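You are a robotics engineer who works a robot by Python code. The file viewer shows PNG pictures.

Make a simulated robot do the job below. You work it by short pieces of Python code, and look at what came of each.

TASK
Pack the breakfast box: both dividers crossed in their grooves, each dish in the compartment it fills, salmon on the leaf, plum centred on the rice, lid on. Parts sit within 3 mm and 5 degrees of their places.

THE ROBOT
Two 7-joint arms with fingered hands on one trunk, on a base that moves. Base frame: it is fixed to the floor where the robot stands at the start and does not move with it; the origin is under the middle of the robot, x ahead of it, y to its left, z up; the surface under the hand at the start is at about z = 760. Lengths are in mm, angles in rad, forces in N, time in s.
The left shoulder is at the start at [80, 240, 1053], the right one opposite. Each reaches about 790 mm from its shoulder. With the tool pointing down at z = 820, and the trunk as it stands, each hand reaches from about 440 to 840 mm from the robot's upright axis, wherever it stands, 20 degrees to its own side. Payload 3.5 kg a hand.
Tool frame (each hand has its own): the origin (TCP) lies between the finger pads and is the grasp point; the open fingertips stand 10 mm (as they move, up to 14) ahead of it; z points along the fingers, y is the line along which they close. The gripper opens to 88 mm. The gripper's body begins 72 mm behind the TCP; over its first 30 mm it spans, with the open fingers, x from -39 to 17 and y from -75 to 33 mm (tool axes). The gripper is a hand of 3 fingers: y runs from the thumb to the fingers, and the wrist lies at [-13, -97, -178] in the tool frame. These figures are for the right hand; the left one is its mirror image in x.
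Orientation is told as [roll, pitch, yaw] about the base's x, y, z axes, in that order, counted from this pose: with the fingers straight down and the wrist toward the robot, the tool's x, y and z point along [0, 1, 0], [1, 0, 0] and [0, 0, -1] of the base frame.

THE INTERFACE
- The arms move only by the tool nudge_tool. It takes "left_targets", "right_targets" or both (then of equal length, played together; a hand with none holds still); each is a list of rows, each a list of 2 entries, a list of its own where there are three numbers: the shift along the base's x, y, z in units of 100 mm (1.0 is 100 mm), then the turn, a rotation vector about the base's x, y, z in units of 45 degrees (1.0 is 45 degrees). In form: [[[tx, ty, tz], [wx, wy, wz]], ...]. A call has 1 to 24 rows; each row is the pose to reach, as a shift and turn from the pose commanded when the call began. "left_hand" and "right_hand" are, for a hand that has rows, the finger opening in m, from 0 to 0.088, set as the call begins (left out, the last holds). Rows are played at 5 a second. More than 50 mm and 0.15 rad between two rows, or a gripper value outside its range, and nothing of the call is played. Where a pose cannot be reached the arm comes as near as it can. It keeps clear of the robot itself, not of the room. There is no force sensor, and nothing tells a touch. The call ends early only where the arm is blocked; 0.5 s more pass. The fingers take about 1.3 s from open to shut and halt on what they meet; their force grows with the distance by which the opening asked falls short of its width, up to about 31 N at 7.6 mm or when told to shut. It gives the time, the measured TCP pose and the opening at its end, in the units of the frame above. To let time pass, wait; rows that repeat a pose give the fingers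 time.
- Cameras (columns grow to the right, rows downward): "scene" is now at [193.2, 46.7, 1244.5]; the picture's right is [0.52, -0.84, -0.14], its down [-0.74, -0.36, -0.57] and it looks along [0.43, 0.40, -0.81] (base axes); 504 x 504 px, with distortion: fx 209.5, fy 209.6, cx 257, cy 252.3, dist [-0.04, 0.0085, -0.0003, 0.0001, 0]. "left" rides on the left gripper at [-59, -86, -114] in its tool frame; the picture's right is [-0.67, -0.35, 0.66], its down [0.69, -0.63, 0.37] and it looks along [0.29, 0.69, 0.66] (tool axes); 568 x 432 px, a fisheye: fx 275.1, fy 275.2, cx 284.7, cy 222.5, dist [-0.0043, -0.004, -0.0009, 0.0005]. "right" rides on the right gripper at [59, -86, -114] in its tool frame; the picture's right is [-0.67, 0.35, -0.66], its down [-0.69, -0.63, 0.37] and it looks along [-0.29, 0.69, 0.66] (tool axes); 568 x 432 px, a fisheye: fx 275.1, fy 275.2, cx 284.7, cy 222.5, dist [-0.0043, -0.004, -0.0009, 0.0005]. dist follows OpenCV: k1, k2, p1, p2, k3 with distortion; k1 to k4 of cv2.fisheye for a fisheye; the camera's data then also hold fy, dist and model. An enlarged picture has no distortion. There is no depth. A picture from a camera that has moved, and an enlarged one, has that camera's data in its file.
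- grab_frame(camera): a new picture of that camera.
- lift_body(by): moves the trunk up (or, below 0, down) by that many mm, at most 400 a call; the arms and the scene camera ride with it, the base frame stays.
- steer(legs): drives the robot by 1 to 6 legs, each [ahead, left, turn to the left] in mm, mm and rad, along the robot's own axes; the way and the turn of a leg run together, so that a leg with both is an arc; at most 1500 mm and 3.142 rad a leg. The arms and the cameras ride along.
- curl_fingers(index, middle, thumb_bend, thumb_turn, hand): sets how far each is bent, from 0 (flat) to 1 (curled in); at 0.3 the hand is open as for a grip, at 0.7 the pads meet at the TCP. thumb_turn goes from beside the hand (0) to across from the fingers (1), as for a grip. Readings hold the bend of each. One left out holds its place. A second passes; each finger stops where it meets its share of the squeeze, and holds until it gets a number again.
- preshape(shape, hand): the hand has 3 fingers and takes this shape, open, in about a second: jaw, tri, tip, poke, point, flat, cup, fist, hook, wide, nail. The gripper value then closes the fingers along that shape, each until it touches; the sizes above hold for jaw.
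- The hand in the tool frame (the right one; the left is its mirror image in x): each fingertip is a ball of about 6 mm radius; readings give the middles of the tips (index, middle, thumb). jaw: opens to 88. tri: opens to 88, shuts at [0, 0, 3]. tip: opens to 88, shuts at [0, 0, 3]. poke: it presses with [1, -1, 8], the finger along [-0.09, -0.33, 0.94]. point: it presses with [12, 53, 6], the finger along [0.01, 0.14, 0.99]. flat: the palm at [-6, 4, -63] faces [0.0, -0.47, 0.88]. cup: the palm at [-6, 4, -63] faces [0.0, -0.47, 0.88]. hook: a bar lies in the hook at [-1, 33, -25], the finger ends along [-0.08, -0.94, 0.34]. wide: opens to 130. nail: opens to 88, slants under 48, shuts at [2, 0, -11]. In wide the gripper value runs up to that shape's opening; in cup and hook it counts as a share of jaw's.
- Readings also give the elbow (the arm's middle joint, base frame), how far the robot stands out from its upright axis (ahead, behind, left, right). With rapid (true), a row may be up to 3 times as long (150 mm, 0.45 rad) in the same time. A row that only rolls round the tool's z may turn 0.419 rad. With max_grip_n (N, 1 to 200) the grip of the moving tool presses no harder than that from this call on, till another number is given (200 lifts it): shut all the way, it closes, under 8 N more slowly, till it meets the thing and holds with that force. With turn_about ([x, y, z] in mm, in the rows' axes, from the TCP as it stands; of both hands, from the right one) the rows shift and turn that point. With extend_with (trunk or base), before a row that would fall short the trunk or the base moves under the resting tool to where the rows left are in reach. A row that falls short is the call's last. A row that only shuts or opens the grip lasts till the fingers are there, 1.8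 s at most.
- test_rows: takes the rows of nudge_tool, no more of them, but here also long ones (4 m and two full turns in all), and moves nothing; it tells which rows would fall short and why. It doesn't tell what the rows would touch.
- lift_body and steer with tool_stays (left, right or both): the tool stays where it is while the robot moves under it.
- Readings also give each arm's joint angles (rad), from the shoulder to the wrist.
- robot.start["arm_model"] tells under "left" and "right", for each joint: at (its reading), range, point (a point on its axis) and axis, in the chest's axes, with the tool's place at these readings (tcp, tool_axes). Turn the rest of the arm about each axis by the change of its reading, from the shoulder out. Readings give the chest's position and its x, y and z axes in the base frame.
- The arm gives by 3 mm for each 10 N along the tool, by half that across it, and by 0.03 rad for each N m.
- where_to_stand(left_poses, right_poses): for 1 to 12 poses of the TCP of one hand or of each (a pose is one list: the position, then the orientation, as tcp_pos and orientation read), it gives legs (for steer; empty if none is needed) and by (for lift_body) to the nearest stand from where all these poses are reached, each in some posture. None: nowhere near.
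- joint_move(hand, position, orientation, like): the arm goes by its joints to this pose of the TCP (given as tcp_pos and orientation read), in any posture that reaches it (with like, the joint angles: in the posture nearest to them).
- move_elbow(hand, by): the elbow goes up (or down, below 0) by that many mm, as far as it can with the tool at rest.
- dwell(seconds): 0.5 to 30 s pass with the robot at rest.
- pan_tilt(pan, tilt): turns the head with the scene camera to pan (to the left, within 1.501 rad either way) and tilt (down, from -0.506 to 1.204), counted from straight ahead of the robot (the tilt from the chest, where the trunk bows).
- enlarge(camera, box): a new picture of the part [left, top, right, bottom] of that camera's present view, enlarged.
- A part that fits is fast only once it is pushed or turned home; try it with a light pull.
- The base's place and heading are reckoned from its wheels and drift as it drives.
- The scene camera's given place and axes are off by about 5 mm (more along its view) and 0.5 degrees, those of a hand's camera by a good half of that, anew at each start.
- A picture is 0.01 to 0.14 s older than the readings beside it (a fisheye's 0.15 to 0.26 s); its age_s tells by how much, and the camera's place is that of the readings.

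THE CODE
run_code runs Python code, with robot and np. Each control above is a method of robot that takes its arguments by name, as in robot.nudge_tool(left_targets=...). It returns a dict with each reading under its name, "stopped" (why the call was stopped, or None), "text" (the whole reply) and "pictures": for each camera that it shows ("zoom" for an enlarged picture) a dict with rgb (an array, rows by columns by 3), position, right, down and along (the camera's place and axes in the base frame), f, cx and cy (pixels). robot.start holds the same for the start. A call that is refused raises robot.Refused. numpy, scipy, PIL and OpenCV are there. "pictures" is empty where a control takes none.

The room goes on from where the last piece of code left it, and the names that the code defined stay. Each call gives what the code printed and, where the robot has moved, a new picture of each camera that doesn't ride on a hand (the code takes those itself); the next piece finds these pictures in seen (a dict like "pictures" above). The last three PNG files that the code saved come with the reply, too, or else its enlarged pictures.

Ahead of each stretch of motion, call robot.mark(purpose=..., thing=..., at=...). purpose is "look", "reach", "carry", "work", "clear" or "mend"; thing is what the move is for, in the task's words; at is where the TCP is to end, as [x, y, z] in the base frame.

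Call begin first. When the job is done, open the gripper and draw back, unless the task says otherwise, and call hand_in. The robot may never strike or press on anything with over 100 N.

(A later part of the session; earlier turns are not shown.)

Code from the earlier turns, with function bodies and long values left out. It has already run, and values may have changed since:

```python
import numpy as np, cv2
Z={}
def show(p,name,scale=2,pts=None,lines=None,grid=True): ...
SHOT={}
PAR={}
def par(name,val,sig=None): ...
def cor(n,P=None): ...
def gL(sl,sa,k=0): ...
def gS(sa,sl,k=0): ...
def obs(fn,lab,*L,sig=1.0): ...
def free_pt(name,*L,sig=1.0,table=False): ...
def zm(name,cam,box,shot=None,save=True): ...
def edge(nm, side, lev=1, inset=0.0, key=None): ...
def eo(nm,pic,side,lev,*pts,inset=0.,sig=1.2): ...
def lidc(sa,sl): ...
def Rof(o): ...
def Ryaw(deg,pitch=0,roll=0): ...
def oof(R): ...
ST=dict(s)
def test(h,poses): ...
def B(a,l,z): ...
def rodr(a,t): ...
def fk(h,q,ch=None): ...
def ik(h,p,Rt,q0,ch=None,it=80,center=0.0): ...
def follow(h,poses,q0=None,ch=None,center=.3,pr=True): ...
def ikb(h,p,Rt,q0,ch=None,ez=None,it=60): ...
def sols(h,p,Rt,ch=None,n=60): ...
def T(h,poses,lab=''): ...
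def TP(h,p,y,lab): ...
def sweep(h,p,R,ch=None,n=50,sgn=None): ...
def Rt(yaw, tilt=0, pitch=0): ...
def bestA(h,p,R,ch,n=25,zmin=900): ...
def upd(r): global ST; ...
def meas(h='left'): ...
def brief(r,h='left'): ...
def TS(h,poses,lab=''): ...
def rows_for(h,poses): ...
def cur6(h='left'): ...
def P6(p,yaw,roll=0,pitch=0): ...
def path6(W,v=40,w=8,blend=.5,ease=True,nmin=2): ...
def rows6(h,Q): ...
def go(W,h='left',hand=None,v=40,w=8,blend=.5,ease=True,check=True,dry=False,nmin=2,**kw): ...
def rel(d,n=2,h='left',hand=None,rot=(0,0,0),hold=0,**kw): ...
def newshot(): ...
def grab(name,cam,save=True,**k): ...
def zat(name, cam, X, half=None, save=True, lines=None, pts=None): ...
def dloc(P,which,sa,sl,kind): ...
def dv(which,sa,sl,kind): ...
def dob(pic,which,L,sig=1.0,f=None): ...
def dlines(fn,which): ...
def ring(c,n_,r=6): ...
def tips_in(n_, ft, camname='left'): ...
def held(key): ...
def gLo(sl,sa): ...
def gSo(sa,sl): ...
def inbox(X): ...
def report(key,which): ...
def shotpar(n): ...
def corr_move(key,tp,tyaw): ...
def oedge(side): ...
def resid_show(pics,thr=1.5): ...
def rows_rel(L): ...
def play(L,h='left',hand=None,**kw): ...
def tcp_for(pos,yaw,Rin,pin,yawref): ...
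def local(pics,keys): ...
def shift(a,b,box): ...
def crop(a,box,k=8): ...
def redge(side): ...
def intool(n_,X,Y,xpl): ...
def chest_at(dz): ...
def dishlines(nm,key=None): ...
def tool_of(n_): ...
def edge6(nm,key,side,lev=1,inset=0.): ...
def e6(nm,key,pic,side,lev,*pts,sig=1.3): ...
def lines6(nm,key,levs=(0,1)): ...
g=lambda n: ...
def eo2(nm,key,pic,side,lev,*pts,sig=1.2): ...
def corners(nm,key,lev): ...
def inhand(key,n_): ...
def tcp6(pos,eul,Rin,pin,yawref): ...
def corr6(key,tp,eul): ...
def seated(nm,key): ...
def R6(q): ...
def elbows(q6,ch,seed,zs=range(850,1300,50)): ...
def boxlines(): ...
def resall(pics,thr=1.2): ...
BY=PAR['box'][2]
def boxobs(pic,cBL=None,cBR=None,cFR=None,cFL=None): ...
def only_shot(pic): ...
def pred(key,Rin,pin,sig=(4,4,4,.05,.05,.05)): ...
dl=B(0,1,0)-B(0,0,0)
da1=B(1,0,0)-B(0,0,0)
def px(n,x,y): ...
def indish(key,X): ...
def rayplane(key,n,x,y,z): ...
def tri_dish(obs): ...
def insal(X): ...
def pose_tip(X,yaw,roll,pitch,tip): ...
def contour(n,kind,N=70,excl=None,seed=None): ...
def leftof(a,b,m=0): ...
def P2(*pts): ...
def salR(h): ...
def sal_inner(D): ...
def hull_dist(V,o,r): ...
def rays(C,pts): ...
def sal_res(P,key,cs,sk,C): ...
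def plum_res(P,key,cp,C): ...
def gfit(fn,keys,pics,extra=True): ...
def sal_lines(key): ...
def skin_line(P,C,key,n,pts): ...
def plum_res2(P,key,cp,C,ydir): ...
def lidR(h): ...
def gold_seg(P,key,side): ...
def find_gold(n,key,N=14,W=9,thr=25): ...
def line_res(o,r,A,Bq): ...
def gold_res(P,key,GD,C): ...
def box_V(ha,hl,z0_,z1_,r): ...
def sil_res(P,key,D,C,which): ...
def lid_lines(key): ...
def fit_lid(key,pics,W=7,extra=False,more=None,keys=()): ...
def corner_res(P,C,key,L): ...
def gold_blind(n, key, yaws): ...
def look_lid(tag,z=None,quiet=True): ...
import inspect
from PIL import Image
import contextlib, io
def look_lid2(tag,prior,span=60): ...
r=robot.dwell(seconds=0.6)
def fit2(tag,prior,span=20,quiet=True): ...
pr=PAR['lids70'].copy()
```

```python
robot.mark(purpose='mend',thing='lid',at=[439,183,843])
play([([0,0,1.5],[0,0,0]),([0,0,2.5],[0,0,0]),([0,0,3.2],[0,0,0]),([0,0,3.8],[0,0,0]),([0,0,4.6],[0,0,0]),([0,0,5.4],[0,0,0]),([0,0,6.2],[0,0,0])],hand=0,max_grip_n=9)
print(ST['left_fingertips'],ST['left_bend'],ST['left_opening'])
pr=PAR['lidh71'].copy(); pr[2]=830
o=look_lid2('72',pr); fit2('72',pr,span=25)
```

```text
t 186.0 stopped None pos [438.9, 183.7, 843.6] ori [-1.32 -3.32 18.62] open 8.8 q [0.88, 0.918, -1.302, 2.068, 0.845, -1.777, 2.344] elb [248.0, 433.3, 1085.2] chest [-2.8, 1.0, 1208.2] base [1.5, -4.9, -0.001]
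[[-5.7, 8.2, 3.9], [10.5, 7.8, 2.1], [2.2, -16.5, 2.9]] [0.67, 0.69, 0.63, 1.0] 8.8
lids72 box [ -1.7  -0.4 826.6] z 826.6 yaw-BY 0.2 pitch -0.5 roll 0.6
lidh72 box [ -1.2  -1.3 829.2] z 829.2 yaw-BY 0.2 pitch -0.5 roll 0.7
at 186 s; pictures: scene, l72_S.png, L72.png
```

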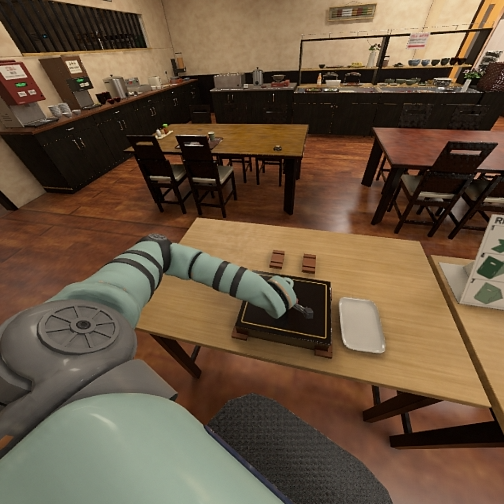

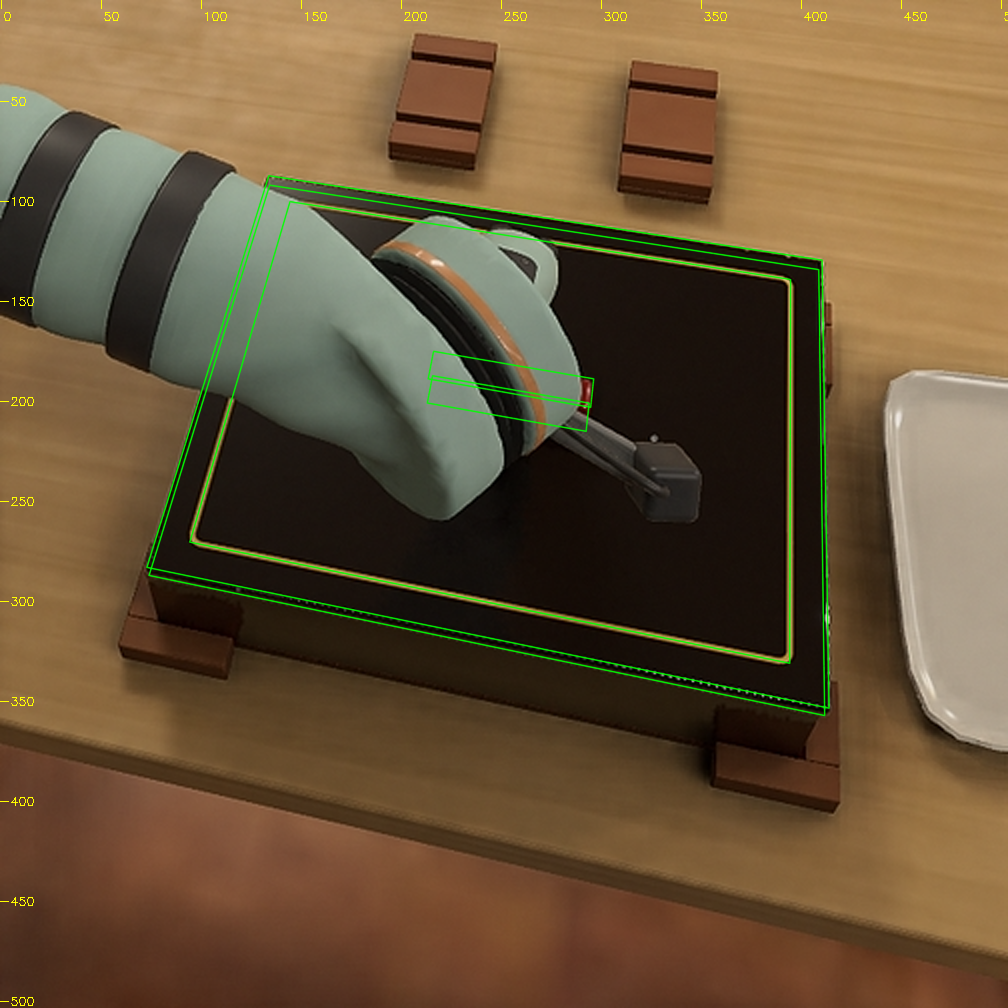

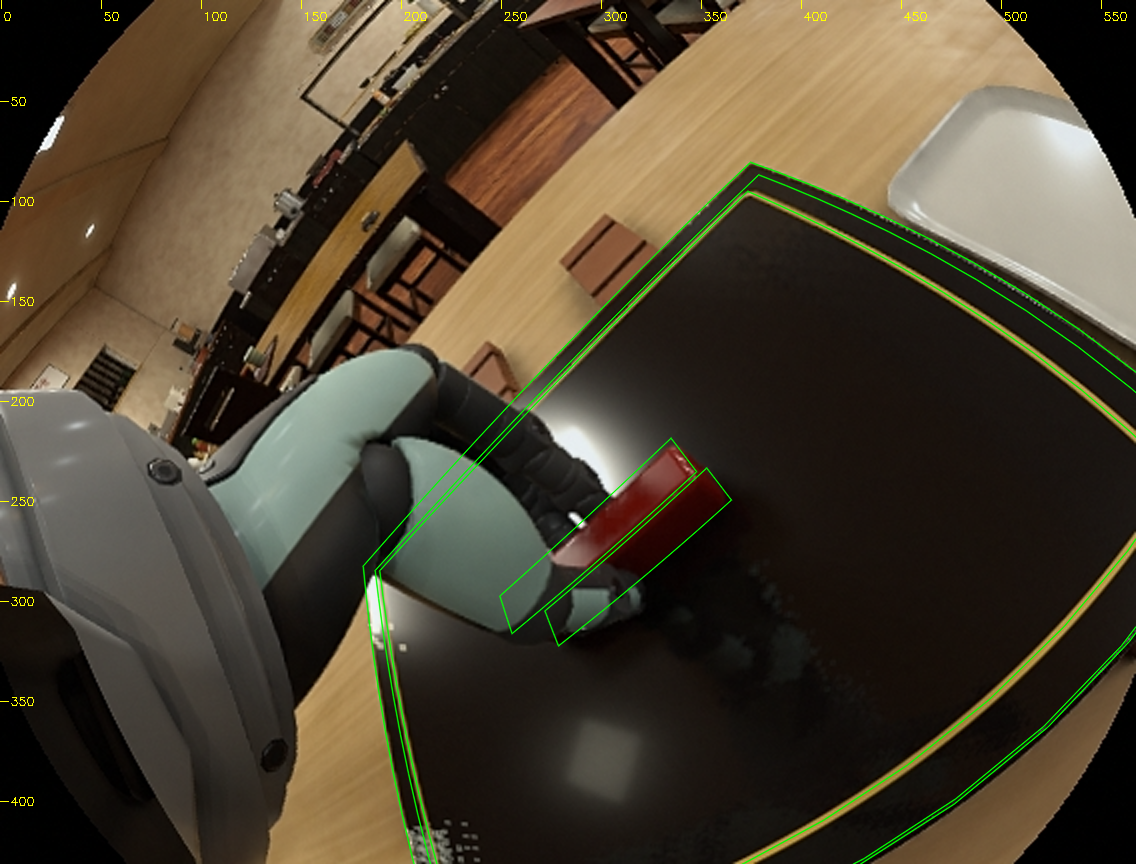

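```python
robot.mark(purpose='carry',thing='lid',at=[440,185,838])
d=1.3*np.array(da1)+0.9*np.array(dl)
play([(d*0.6,[0,0,0]),(d+[0,0,-0.5],[0,0,0]),(d+[0,0,-2],[0,0,0]),(d+[0,0,-3.8],[0,0,0]),(d+[0,0,-5.5],[0,0,0])])
print(ST['left_fingertips'],ST['left_bend'],ST['left_opening'])
pr=PAR['lidh72'].copy(); pr[2]=825
o=look_lid2('73',pr); fit2('73',pr,span=10)
```

```text
t 187.3 stopped None pos [439.7, 185.9, 839.7] ori [-1.15 -3.32 18.68] open 7.8 q [0.874, 0.916, -1.304, 2.056, 0.833, -1.761, 2.335] elb [243.9, 433.9, 1086.4] chest [-5.1, -0.0, 1208.2] base [1.5, -4.9, -0.001]
[[-5.3, 9.2, 4.2], [10.5, 7.8, 2.1], [1.1, -15.0, 3.0]] [0.67, 0.69, 0.67, 1.0] 7.8
lids73 box [ -0.7   0.4 823.8] z 823.8 yaw-BY 1.0 pitch 1.3 roll 0.1
lidh73 box [ -0.4  -1.1 824.4] z 824.4 yaw-BY 1.1 pitch 0.8 roll 0.4
at 187 s; pictures: scene, l73_S.png, L73.png
```

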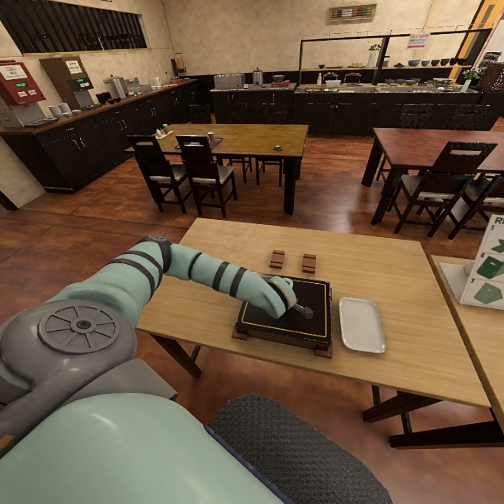

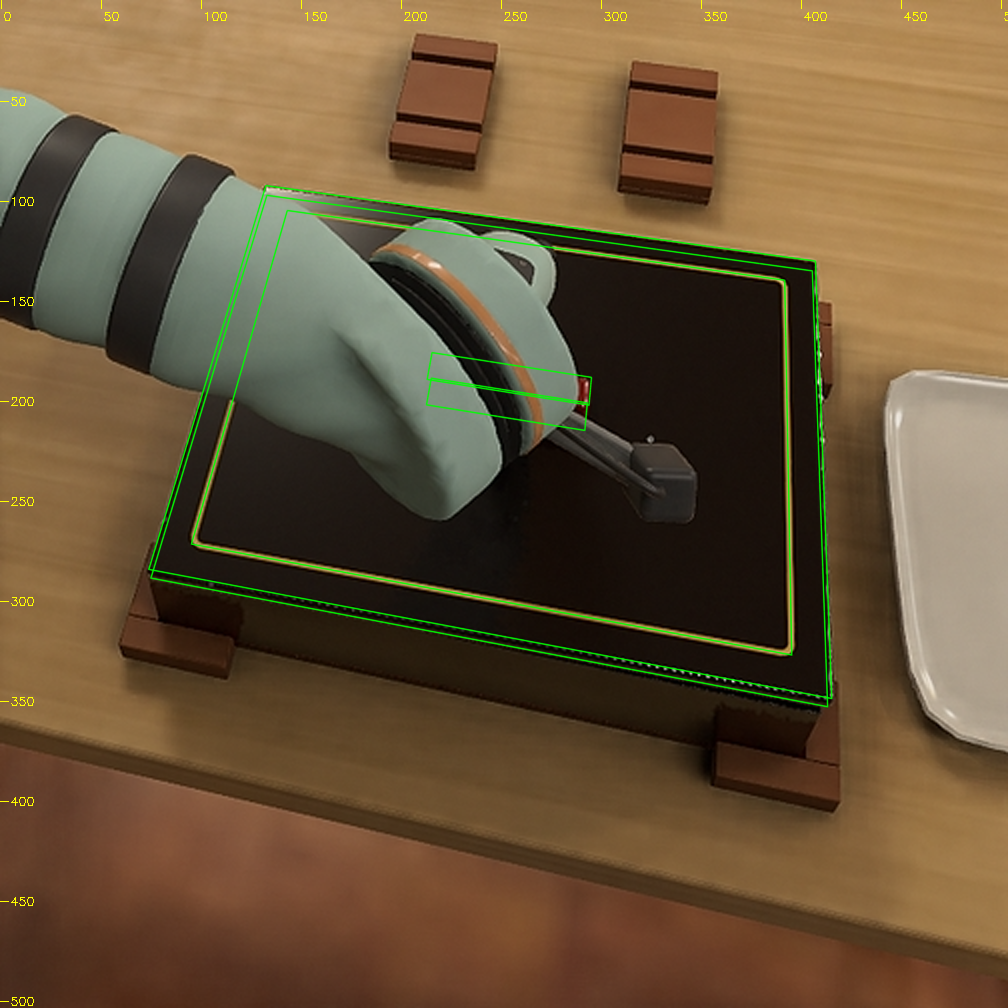

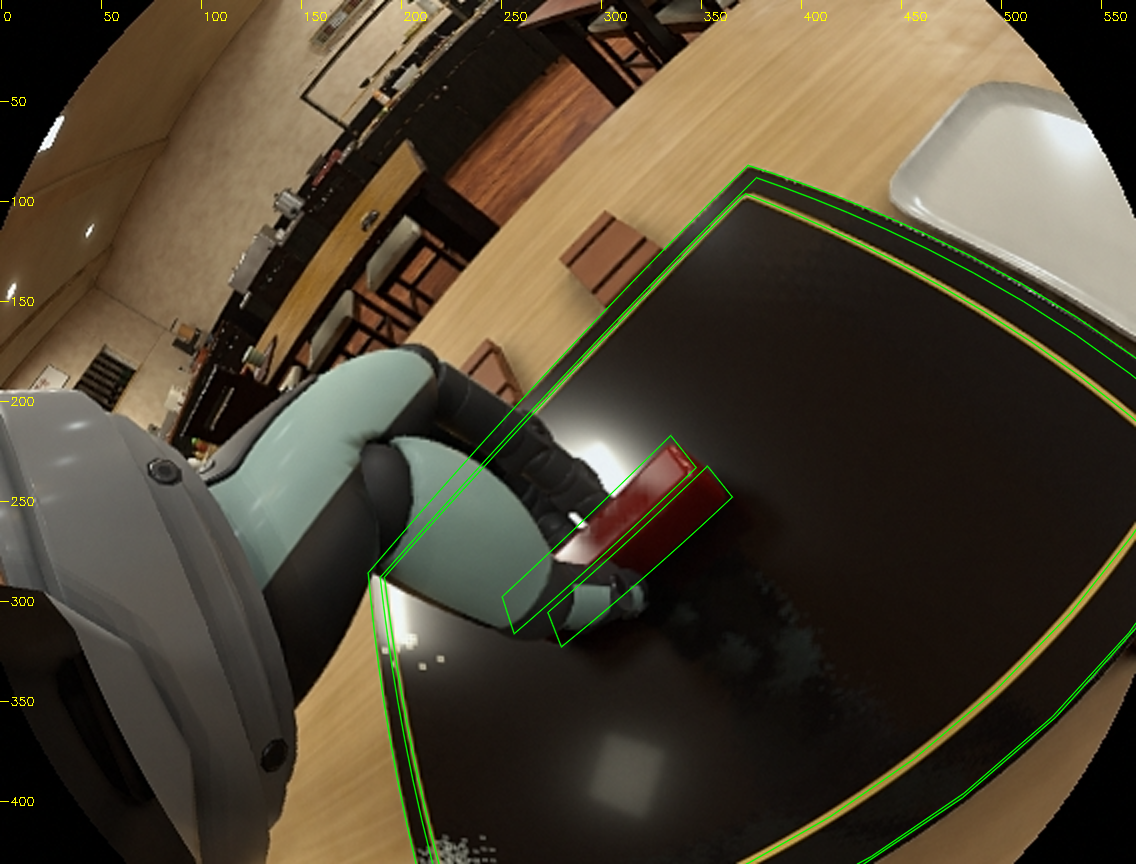

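```python
zm('e73a','scene',[228,312,288,352],save=False); zm('e73b','scene',[285,318,345,362],save=False)
def gam(n,name,g=0.5,s=2):
    im=Z[n]['rgb'].astype(np.float32)/255
    Image.fromarray((255*im**g).astype(np.uint8)).resize((im.shape[1]*s,im.shape[0]*s),Image.BICUBIC).save('/tmp/'+name+'.png')
gam('e73a','e73a'); gam('e73b','e73b')
```

```text
at 187 s; pictures: e73a.png, e73b.png
```

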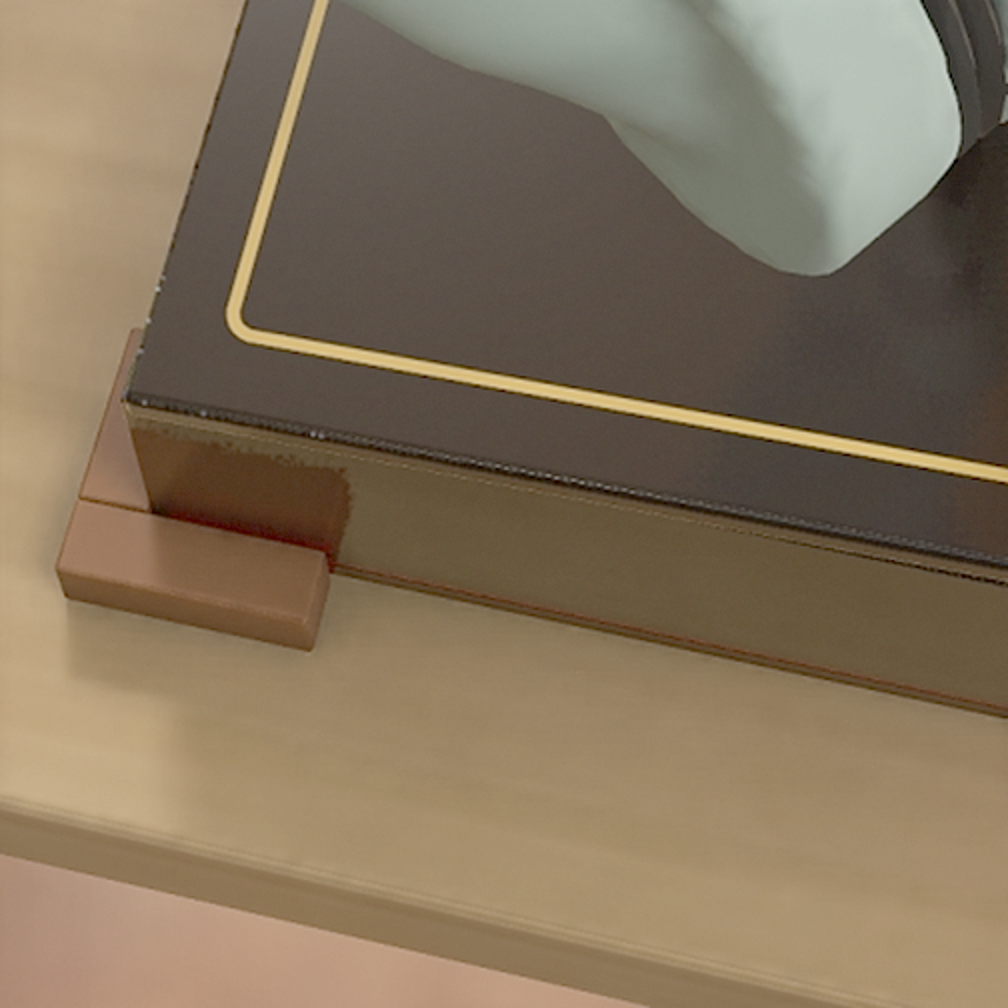

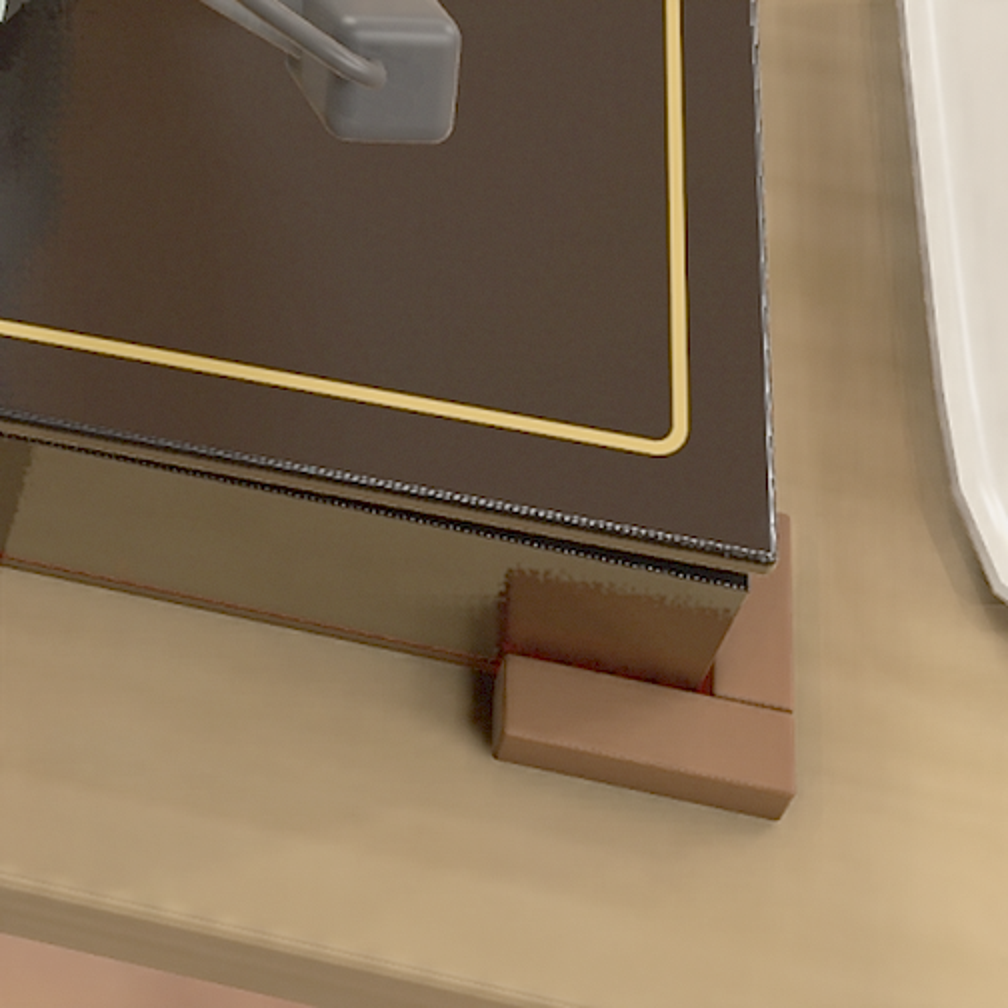

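```python
robot.mark(purpose='carry',thing='lid',at=[441,187,836])
d=1.6*np.array(da1)+1.4*np.array(dl)
play([(d*0.4+[0,0,1.2],[0,0,-0.8]),(d+[0,0,1.5],[0,0,-2]),(d+[0,0,1.0],[0,0,-2.5]),(d+[0,0,-0.5],[0,0,-2.5]),(d+[0,0,-2.2],[0,0,-2.5]),(d+[0,0,-3.5],[0,0,-2.5])])
print(ST['left_fingertips'],ST['left_bend'],ST['left_opening'])
pr=PAR['lidh73'].copy(); pr[2]=823
o=look_lid2('74',pr); fit2('74',pr,span=10)
zm('e74b','scene',[228,292,348,372],save=False); gam('e74b','e74b')
```

```text
t 188.8 stopped None pos [441.0, 185.0, 838.3] ori [-1.55 -3.72 16.44] open 8.1 q [0.887, 0.935, -1.333, 2.053, 0.787, -1.689, 2.299] elb [240.3, 434.6, 1089.6] chest [-4.7, -0.7, 1208.0] base [1.5, -4.9, -0.001]
[[-5.3, 9.2, 4.2], [10.5, 7.8, 2.1], [0.7, -15.8, 3.1]] [0.67, 0.7, 0.66, 1.0] 8.1
lids74 box [  0.9   0.7 821.8] z 821.8 yaw-BY 0.4 pitch 0.3 roll 0.1
lidh74 box [  1.8   0.  822.7] z 822.7 yaw-BY 0.4 pitch -0.1 roll 0.1
at 189 s; pictures: scene, l74_S.png, L74.png, e74b.png
```

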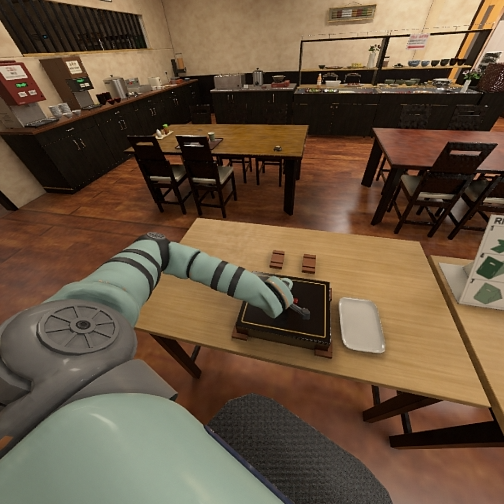

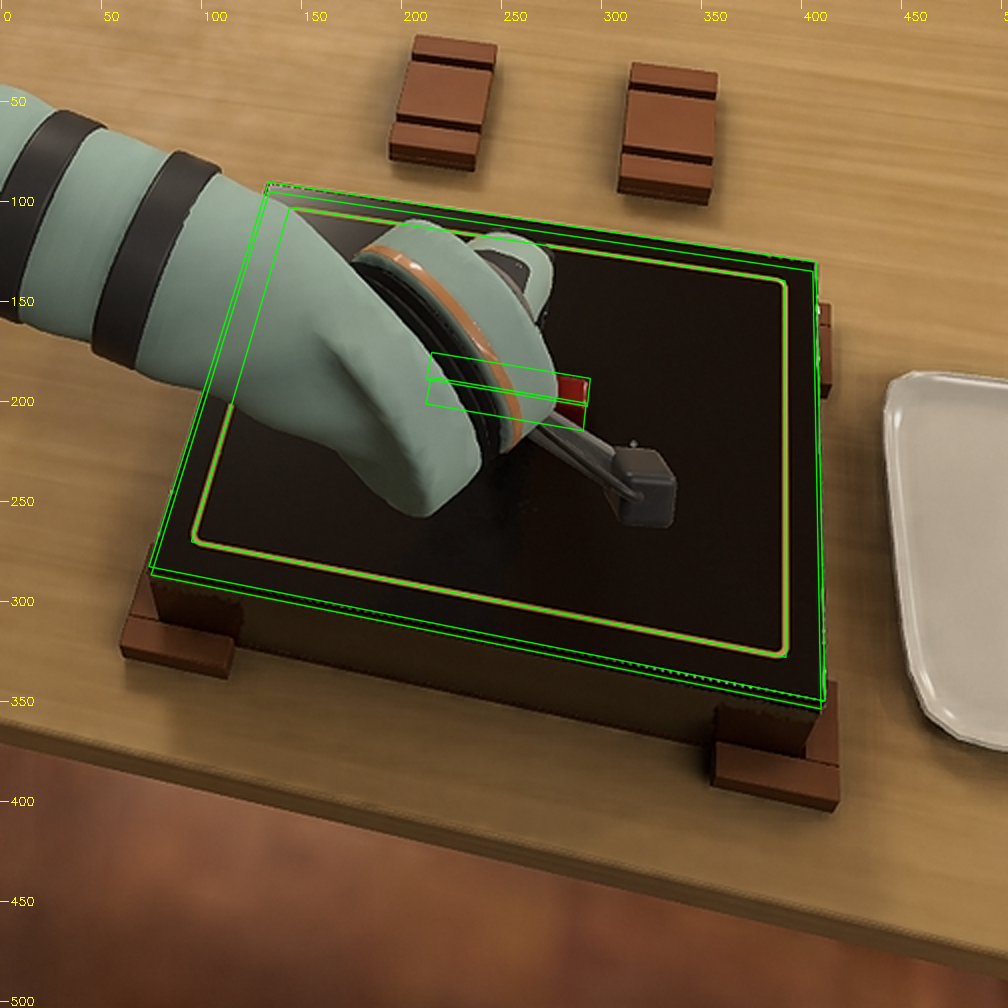

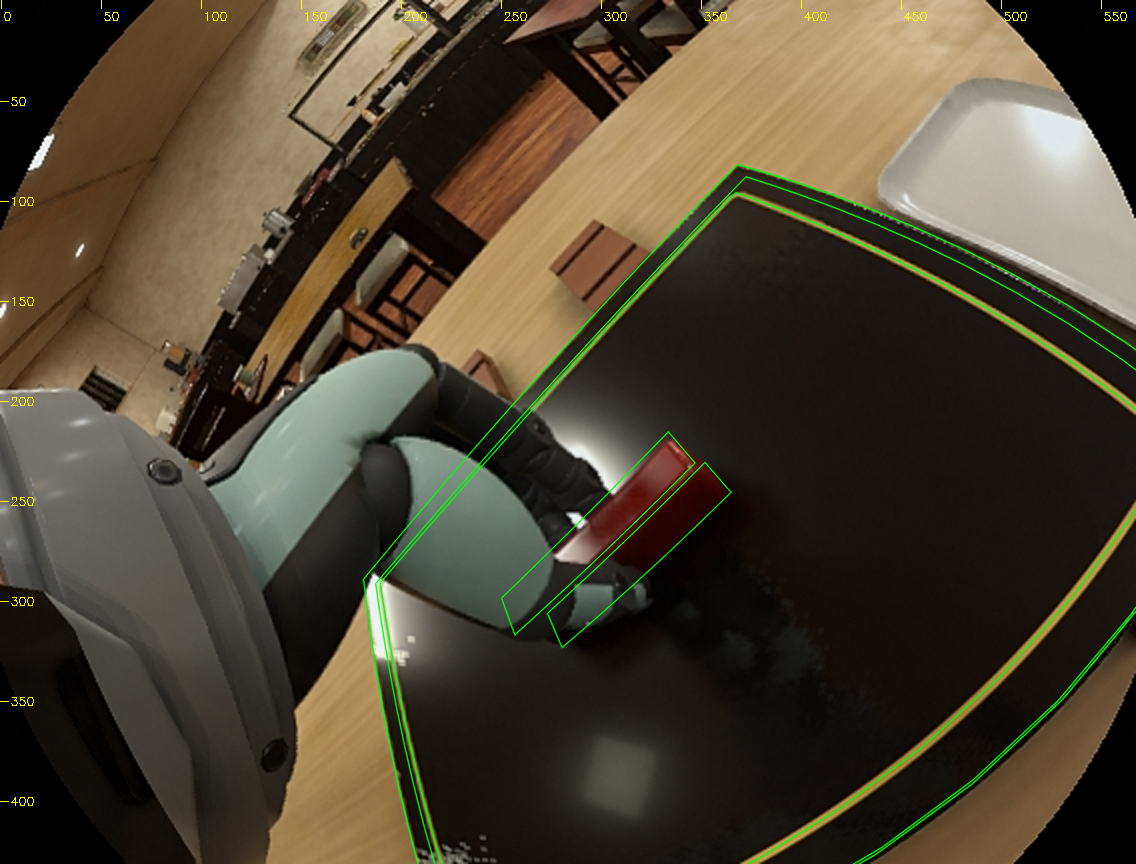

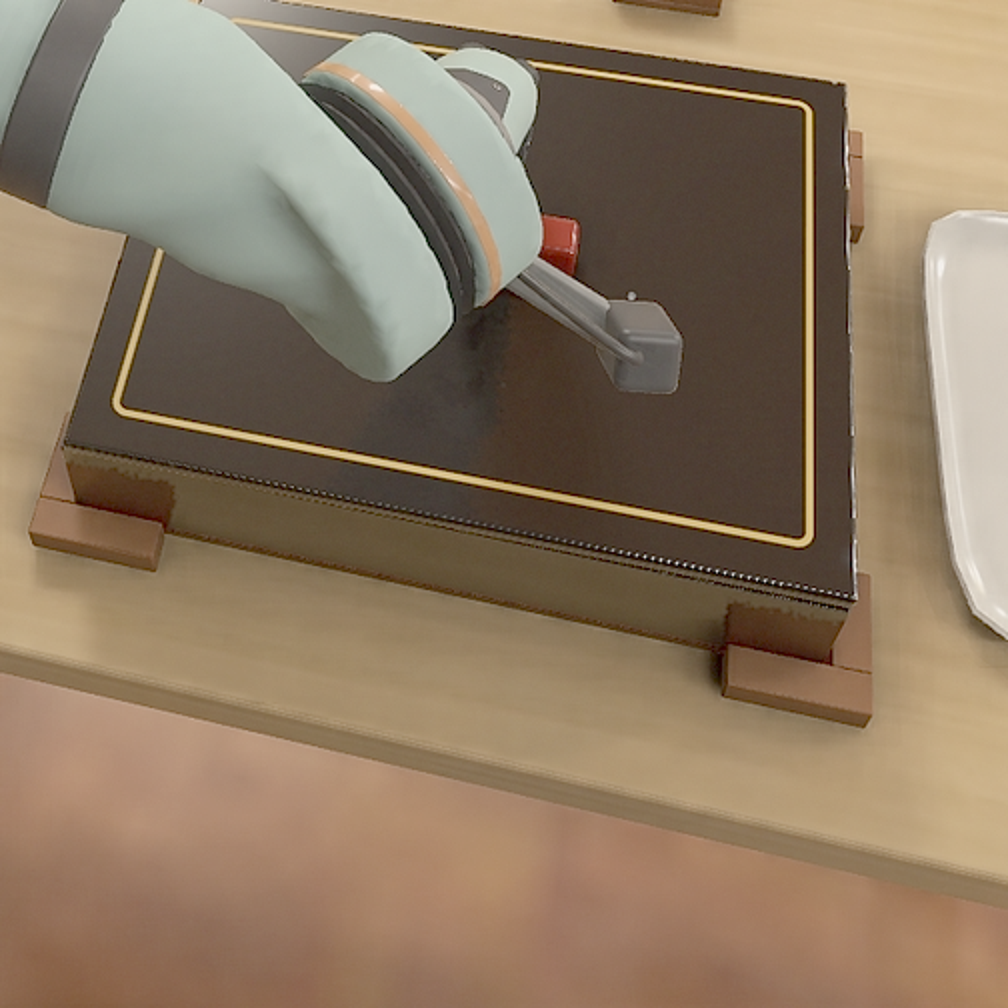

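```python
zm('e74a','scene',[228,312,268,342],save=False); zm('e74c','scene',[305,328,345,362],save=False)
gam('e74a','e74a'); gam('e74c','e74c')
print(np.round(meas()[0],1) if isinstance(meas(),tuple) else meas())
```

```text
[441.  185.  838.3]
at 189 s; pictures: e74a.png, e74c.png
```

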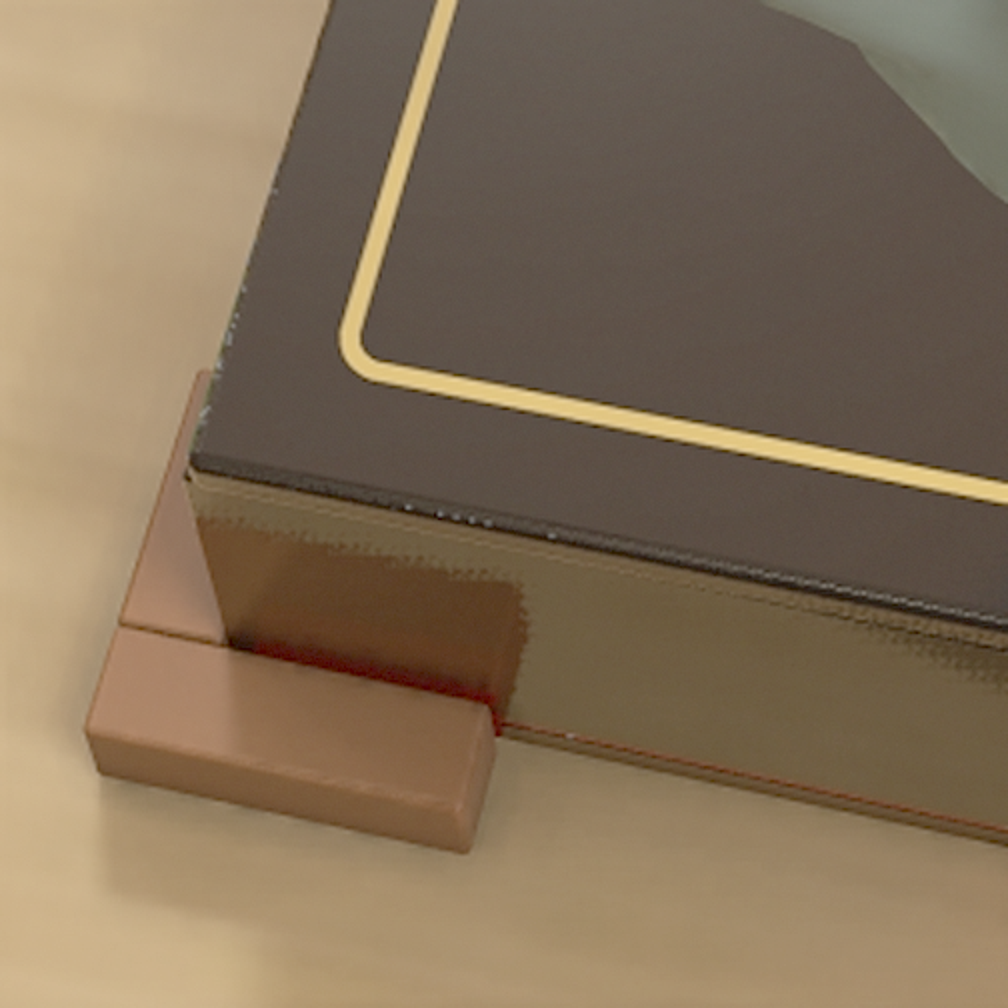

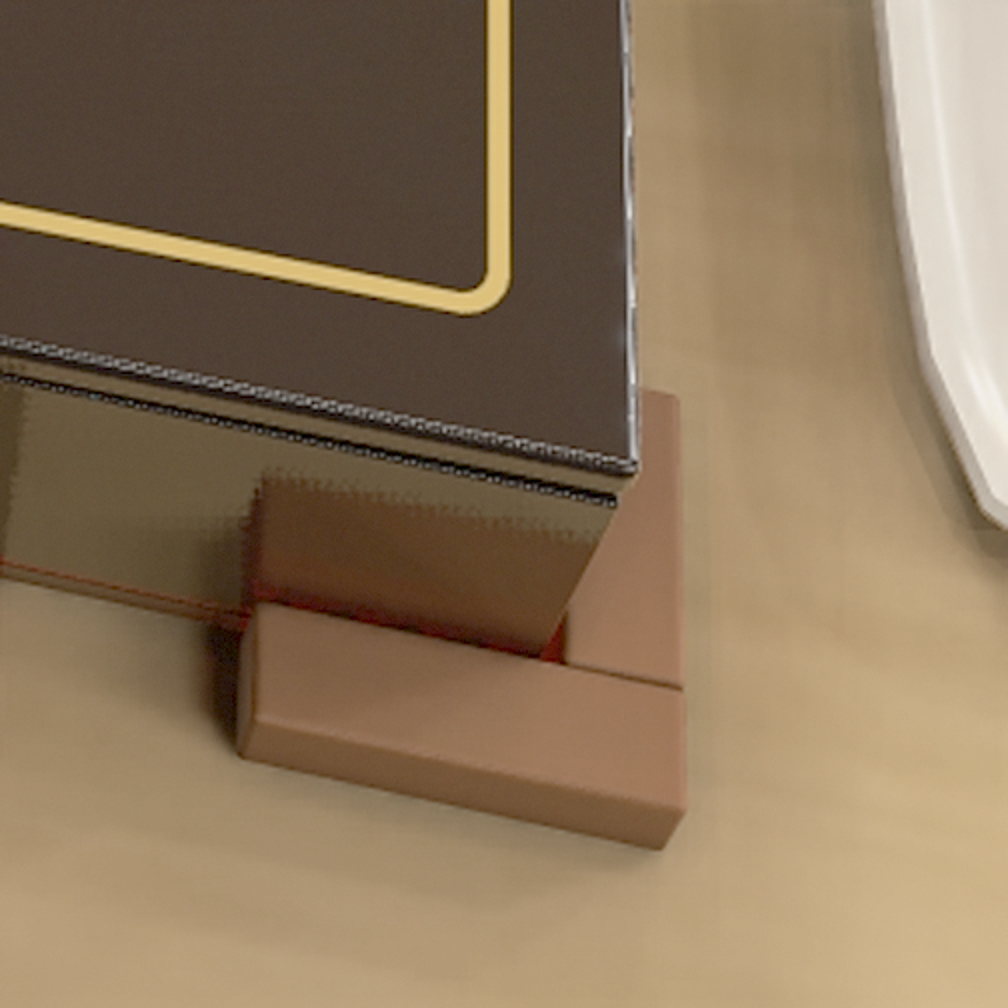

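```python
robot.mark(purpose='work',thing='lid',at=[440,185,836])
d=-0.8*np.array(da1)
play([(d+[0,0,-1.5],[0,0,0]),(d+[0,0,-3.0],[0,0,0])])
print(ST['left_fingertips'],ST['left_bend'],ST['left_opening'])
pr=PAR['lidh74'].copy()
o=look_lid2('75',pr); fit2('75',pr,span=5)
```

```text
t 189.5 stopped None pos [441.1, 185.7, 837.4] ori [-1.55 -3.72 16.44] open 8.6 q [0.885, 0.934, -1.333, 2.049, 0.785, -1.686, 2.297] elb [240.3, 434.6, 1089.6] chest [-5.8, -1.4, 1207.8] base [1.5, -4.9, -0.001]
[[-5.3, 9.2, 4.2], [9.2, 8.3, 1.3], [-0.1, -14.9, 2.5]] [0.67, 0.7, 0.65, 1.0] 8.6
lids75 box [  1.    0.8 821.7] z 821.7 yaw-BY 0.4 pitch 0.4 roll 0.1
lidh75 box [  1.8  -0.8 822.7] z 822.7 yaw-BY 0.4 pitch 0.0 roll 0.1
at 190 s; pictures: scene, l75_S.png, L75.png
```

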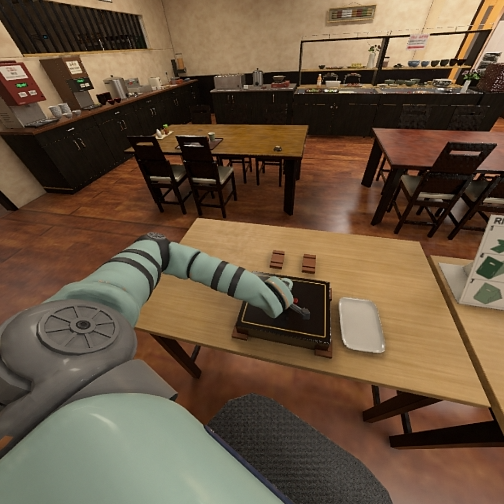

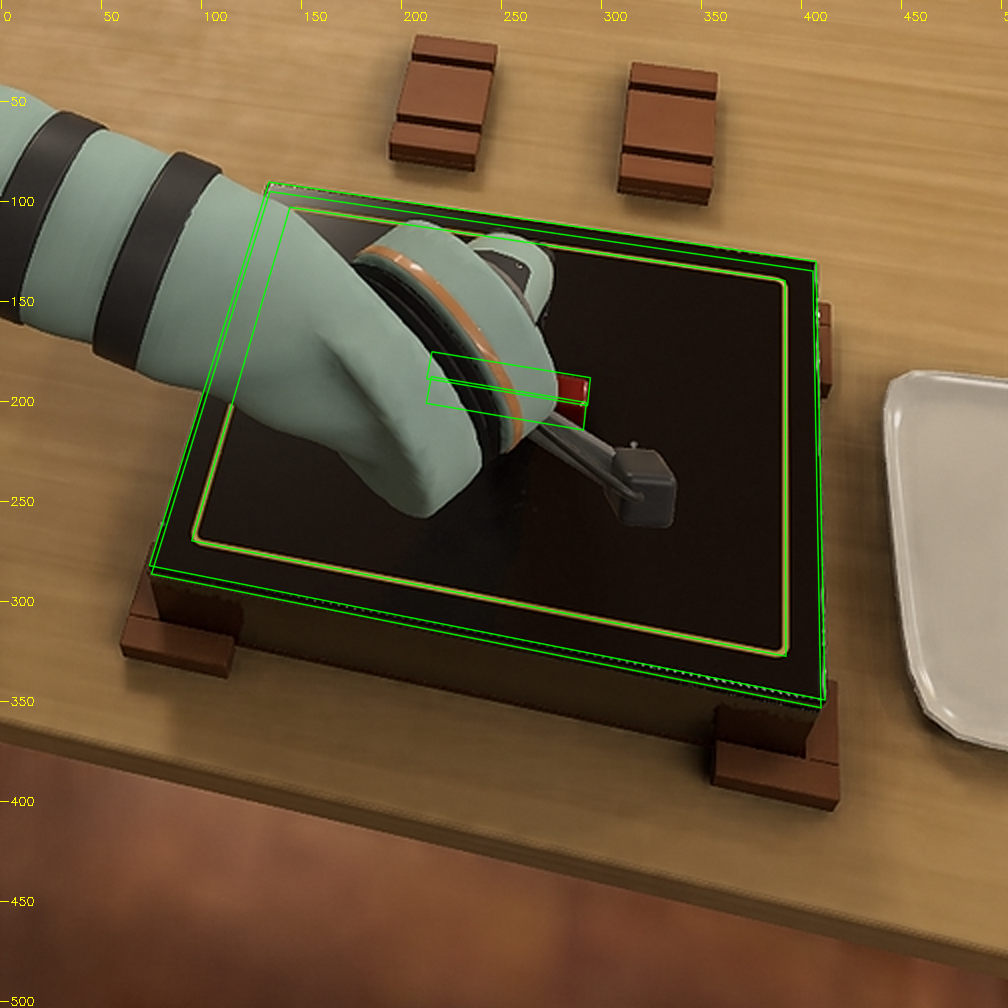

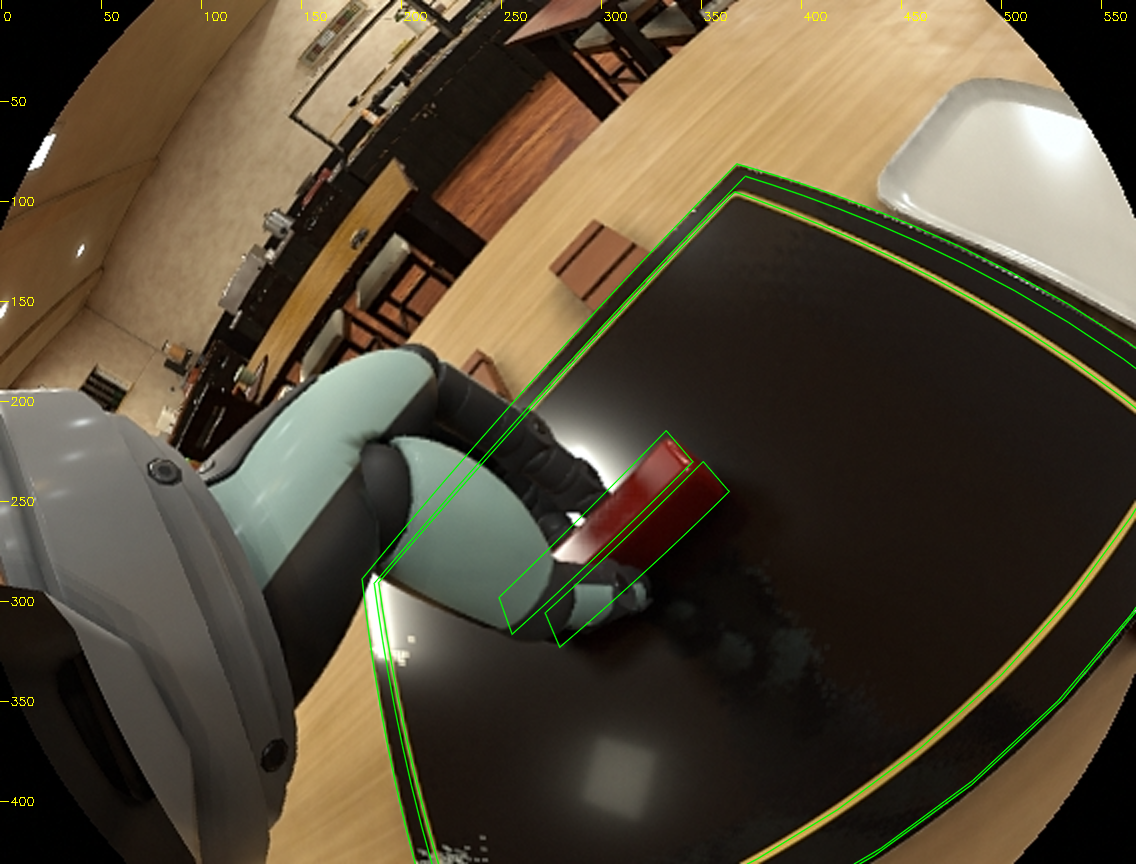

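```python
L=[([0,0,4.5],[0,0,0]),([0,0,6.2],[0,0,0]),([0,0,6.8],[0,0,0]),([0,0,14],[0,0,0]),([0,1,32],[0,0,0]),([-3,10,58],[0,0,0]),([-10,32,84],[0,0,0]),([-20,64,104],[0,0,0]),([-31,100,118],[0,0,0]),([-41,132,126],[0,0,0]),([-47,153,129],[0,0,0]),([-50,162,130],[0,0,0])]
t=robot.test_rows(left_targets=rows_rel(L)); print(t['text'][:400])
if 'short' not in t['text'].split('.')[0] or 'No row' in t['text'] or 'no row' in t['text']:
    robot.mark(purpose='clear',thing='lid',at=[391,348,961])
    play(L,hand=60)
    pr=PAR['lidh75'].copy()
    o=look_lid2('76',pr); fit2('76',pr,span=5)
    zm('e76','scene',[225,255,345,375],save=False); gam('e76','e76',0.6)
```

```text
every row is in reach
left fingertips at the last pose, as now bent (base frame): [[401.0, 346.0, 958.0], [396.0, 360.0, 960.0], [377.0, 344.0, 957.0]]
t 192.3 stopped None pos [390.5, 346.9, 960.7] ori [-1.6  -3.61 16.39] open 60.4 q [0.805, 1.721, -1.126, 2.412, 0.911, -1.213, 1.983] elb [112.6, 528.5, 1255.9] chest [-3.6, -0.4, 1208.8] base [1.5, -4.9, -0.001]
lids76 box [  0.9   0.8 822. ] z 822.0 yaw-BY 0.4 pitch 0.4 roll 0.1
lidh76 box [  2.5   4.2 824.1] z 824.1 yaw-BY 0.4 pitch 0.1 roll 0.0
at 192 s; pictures: scene, l76_S.png, L76.png, e76.png
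```

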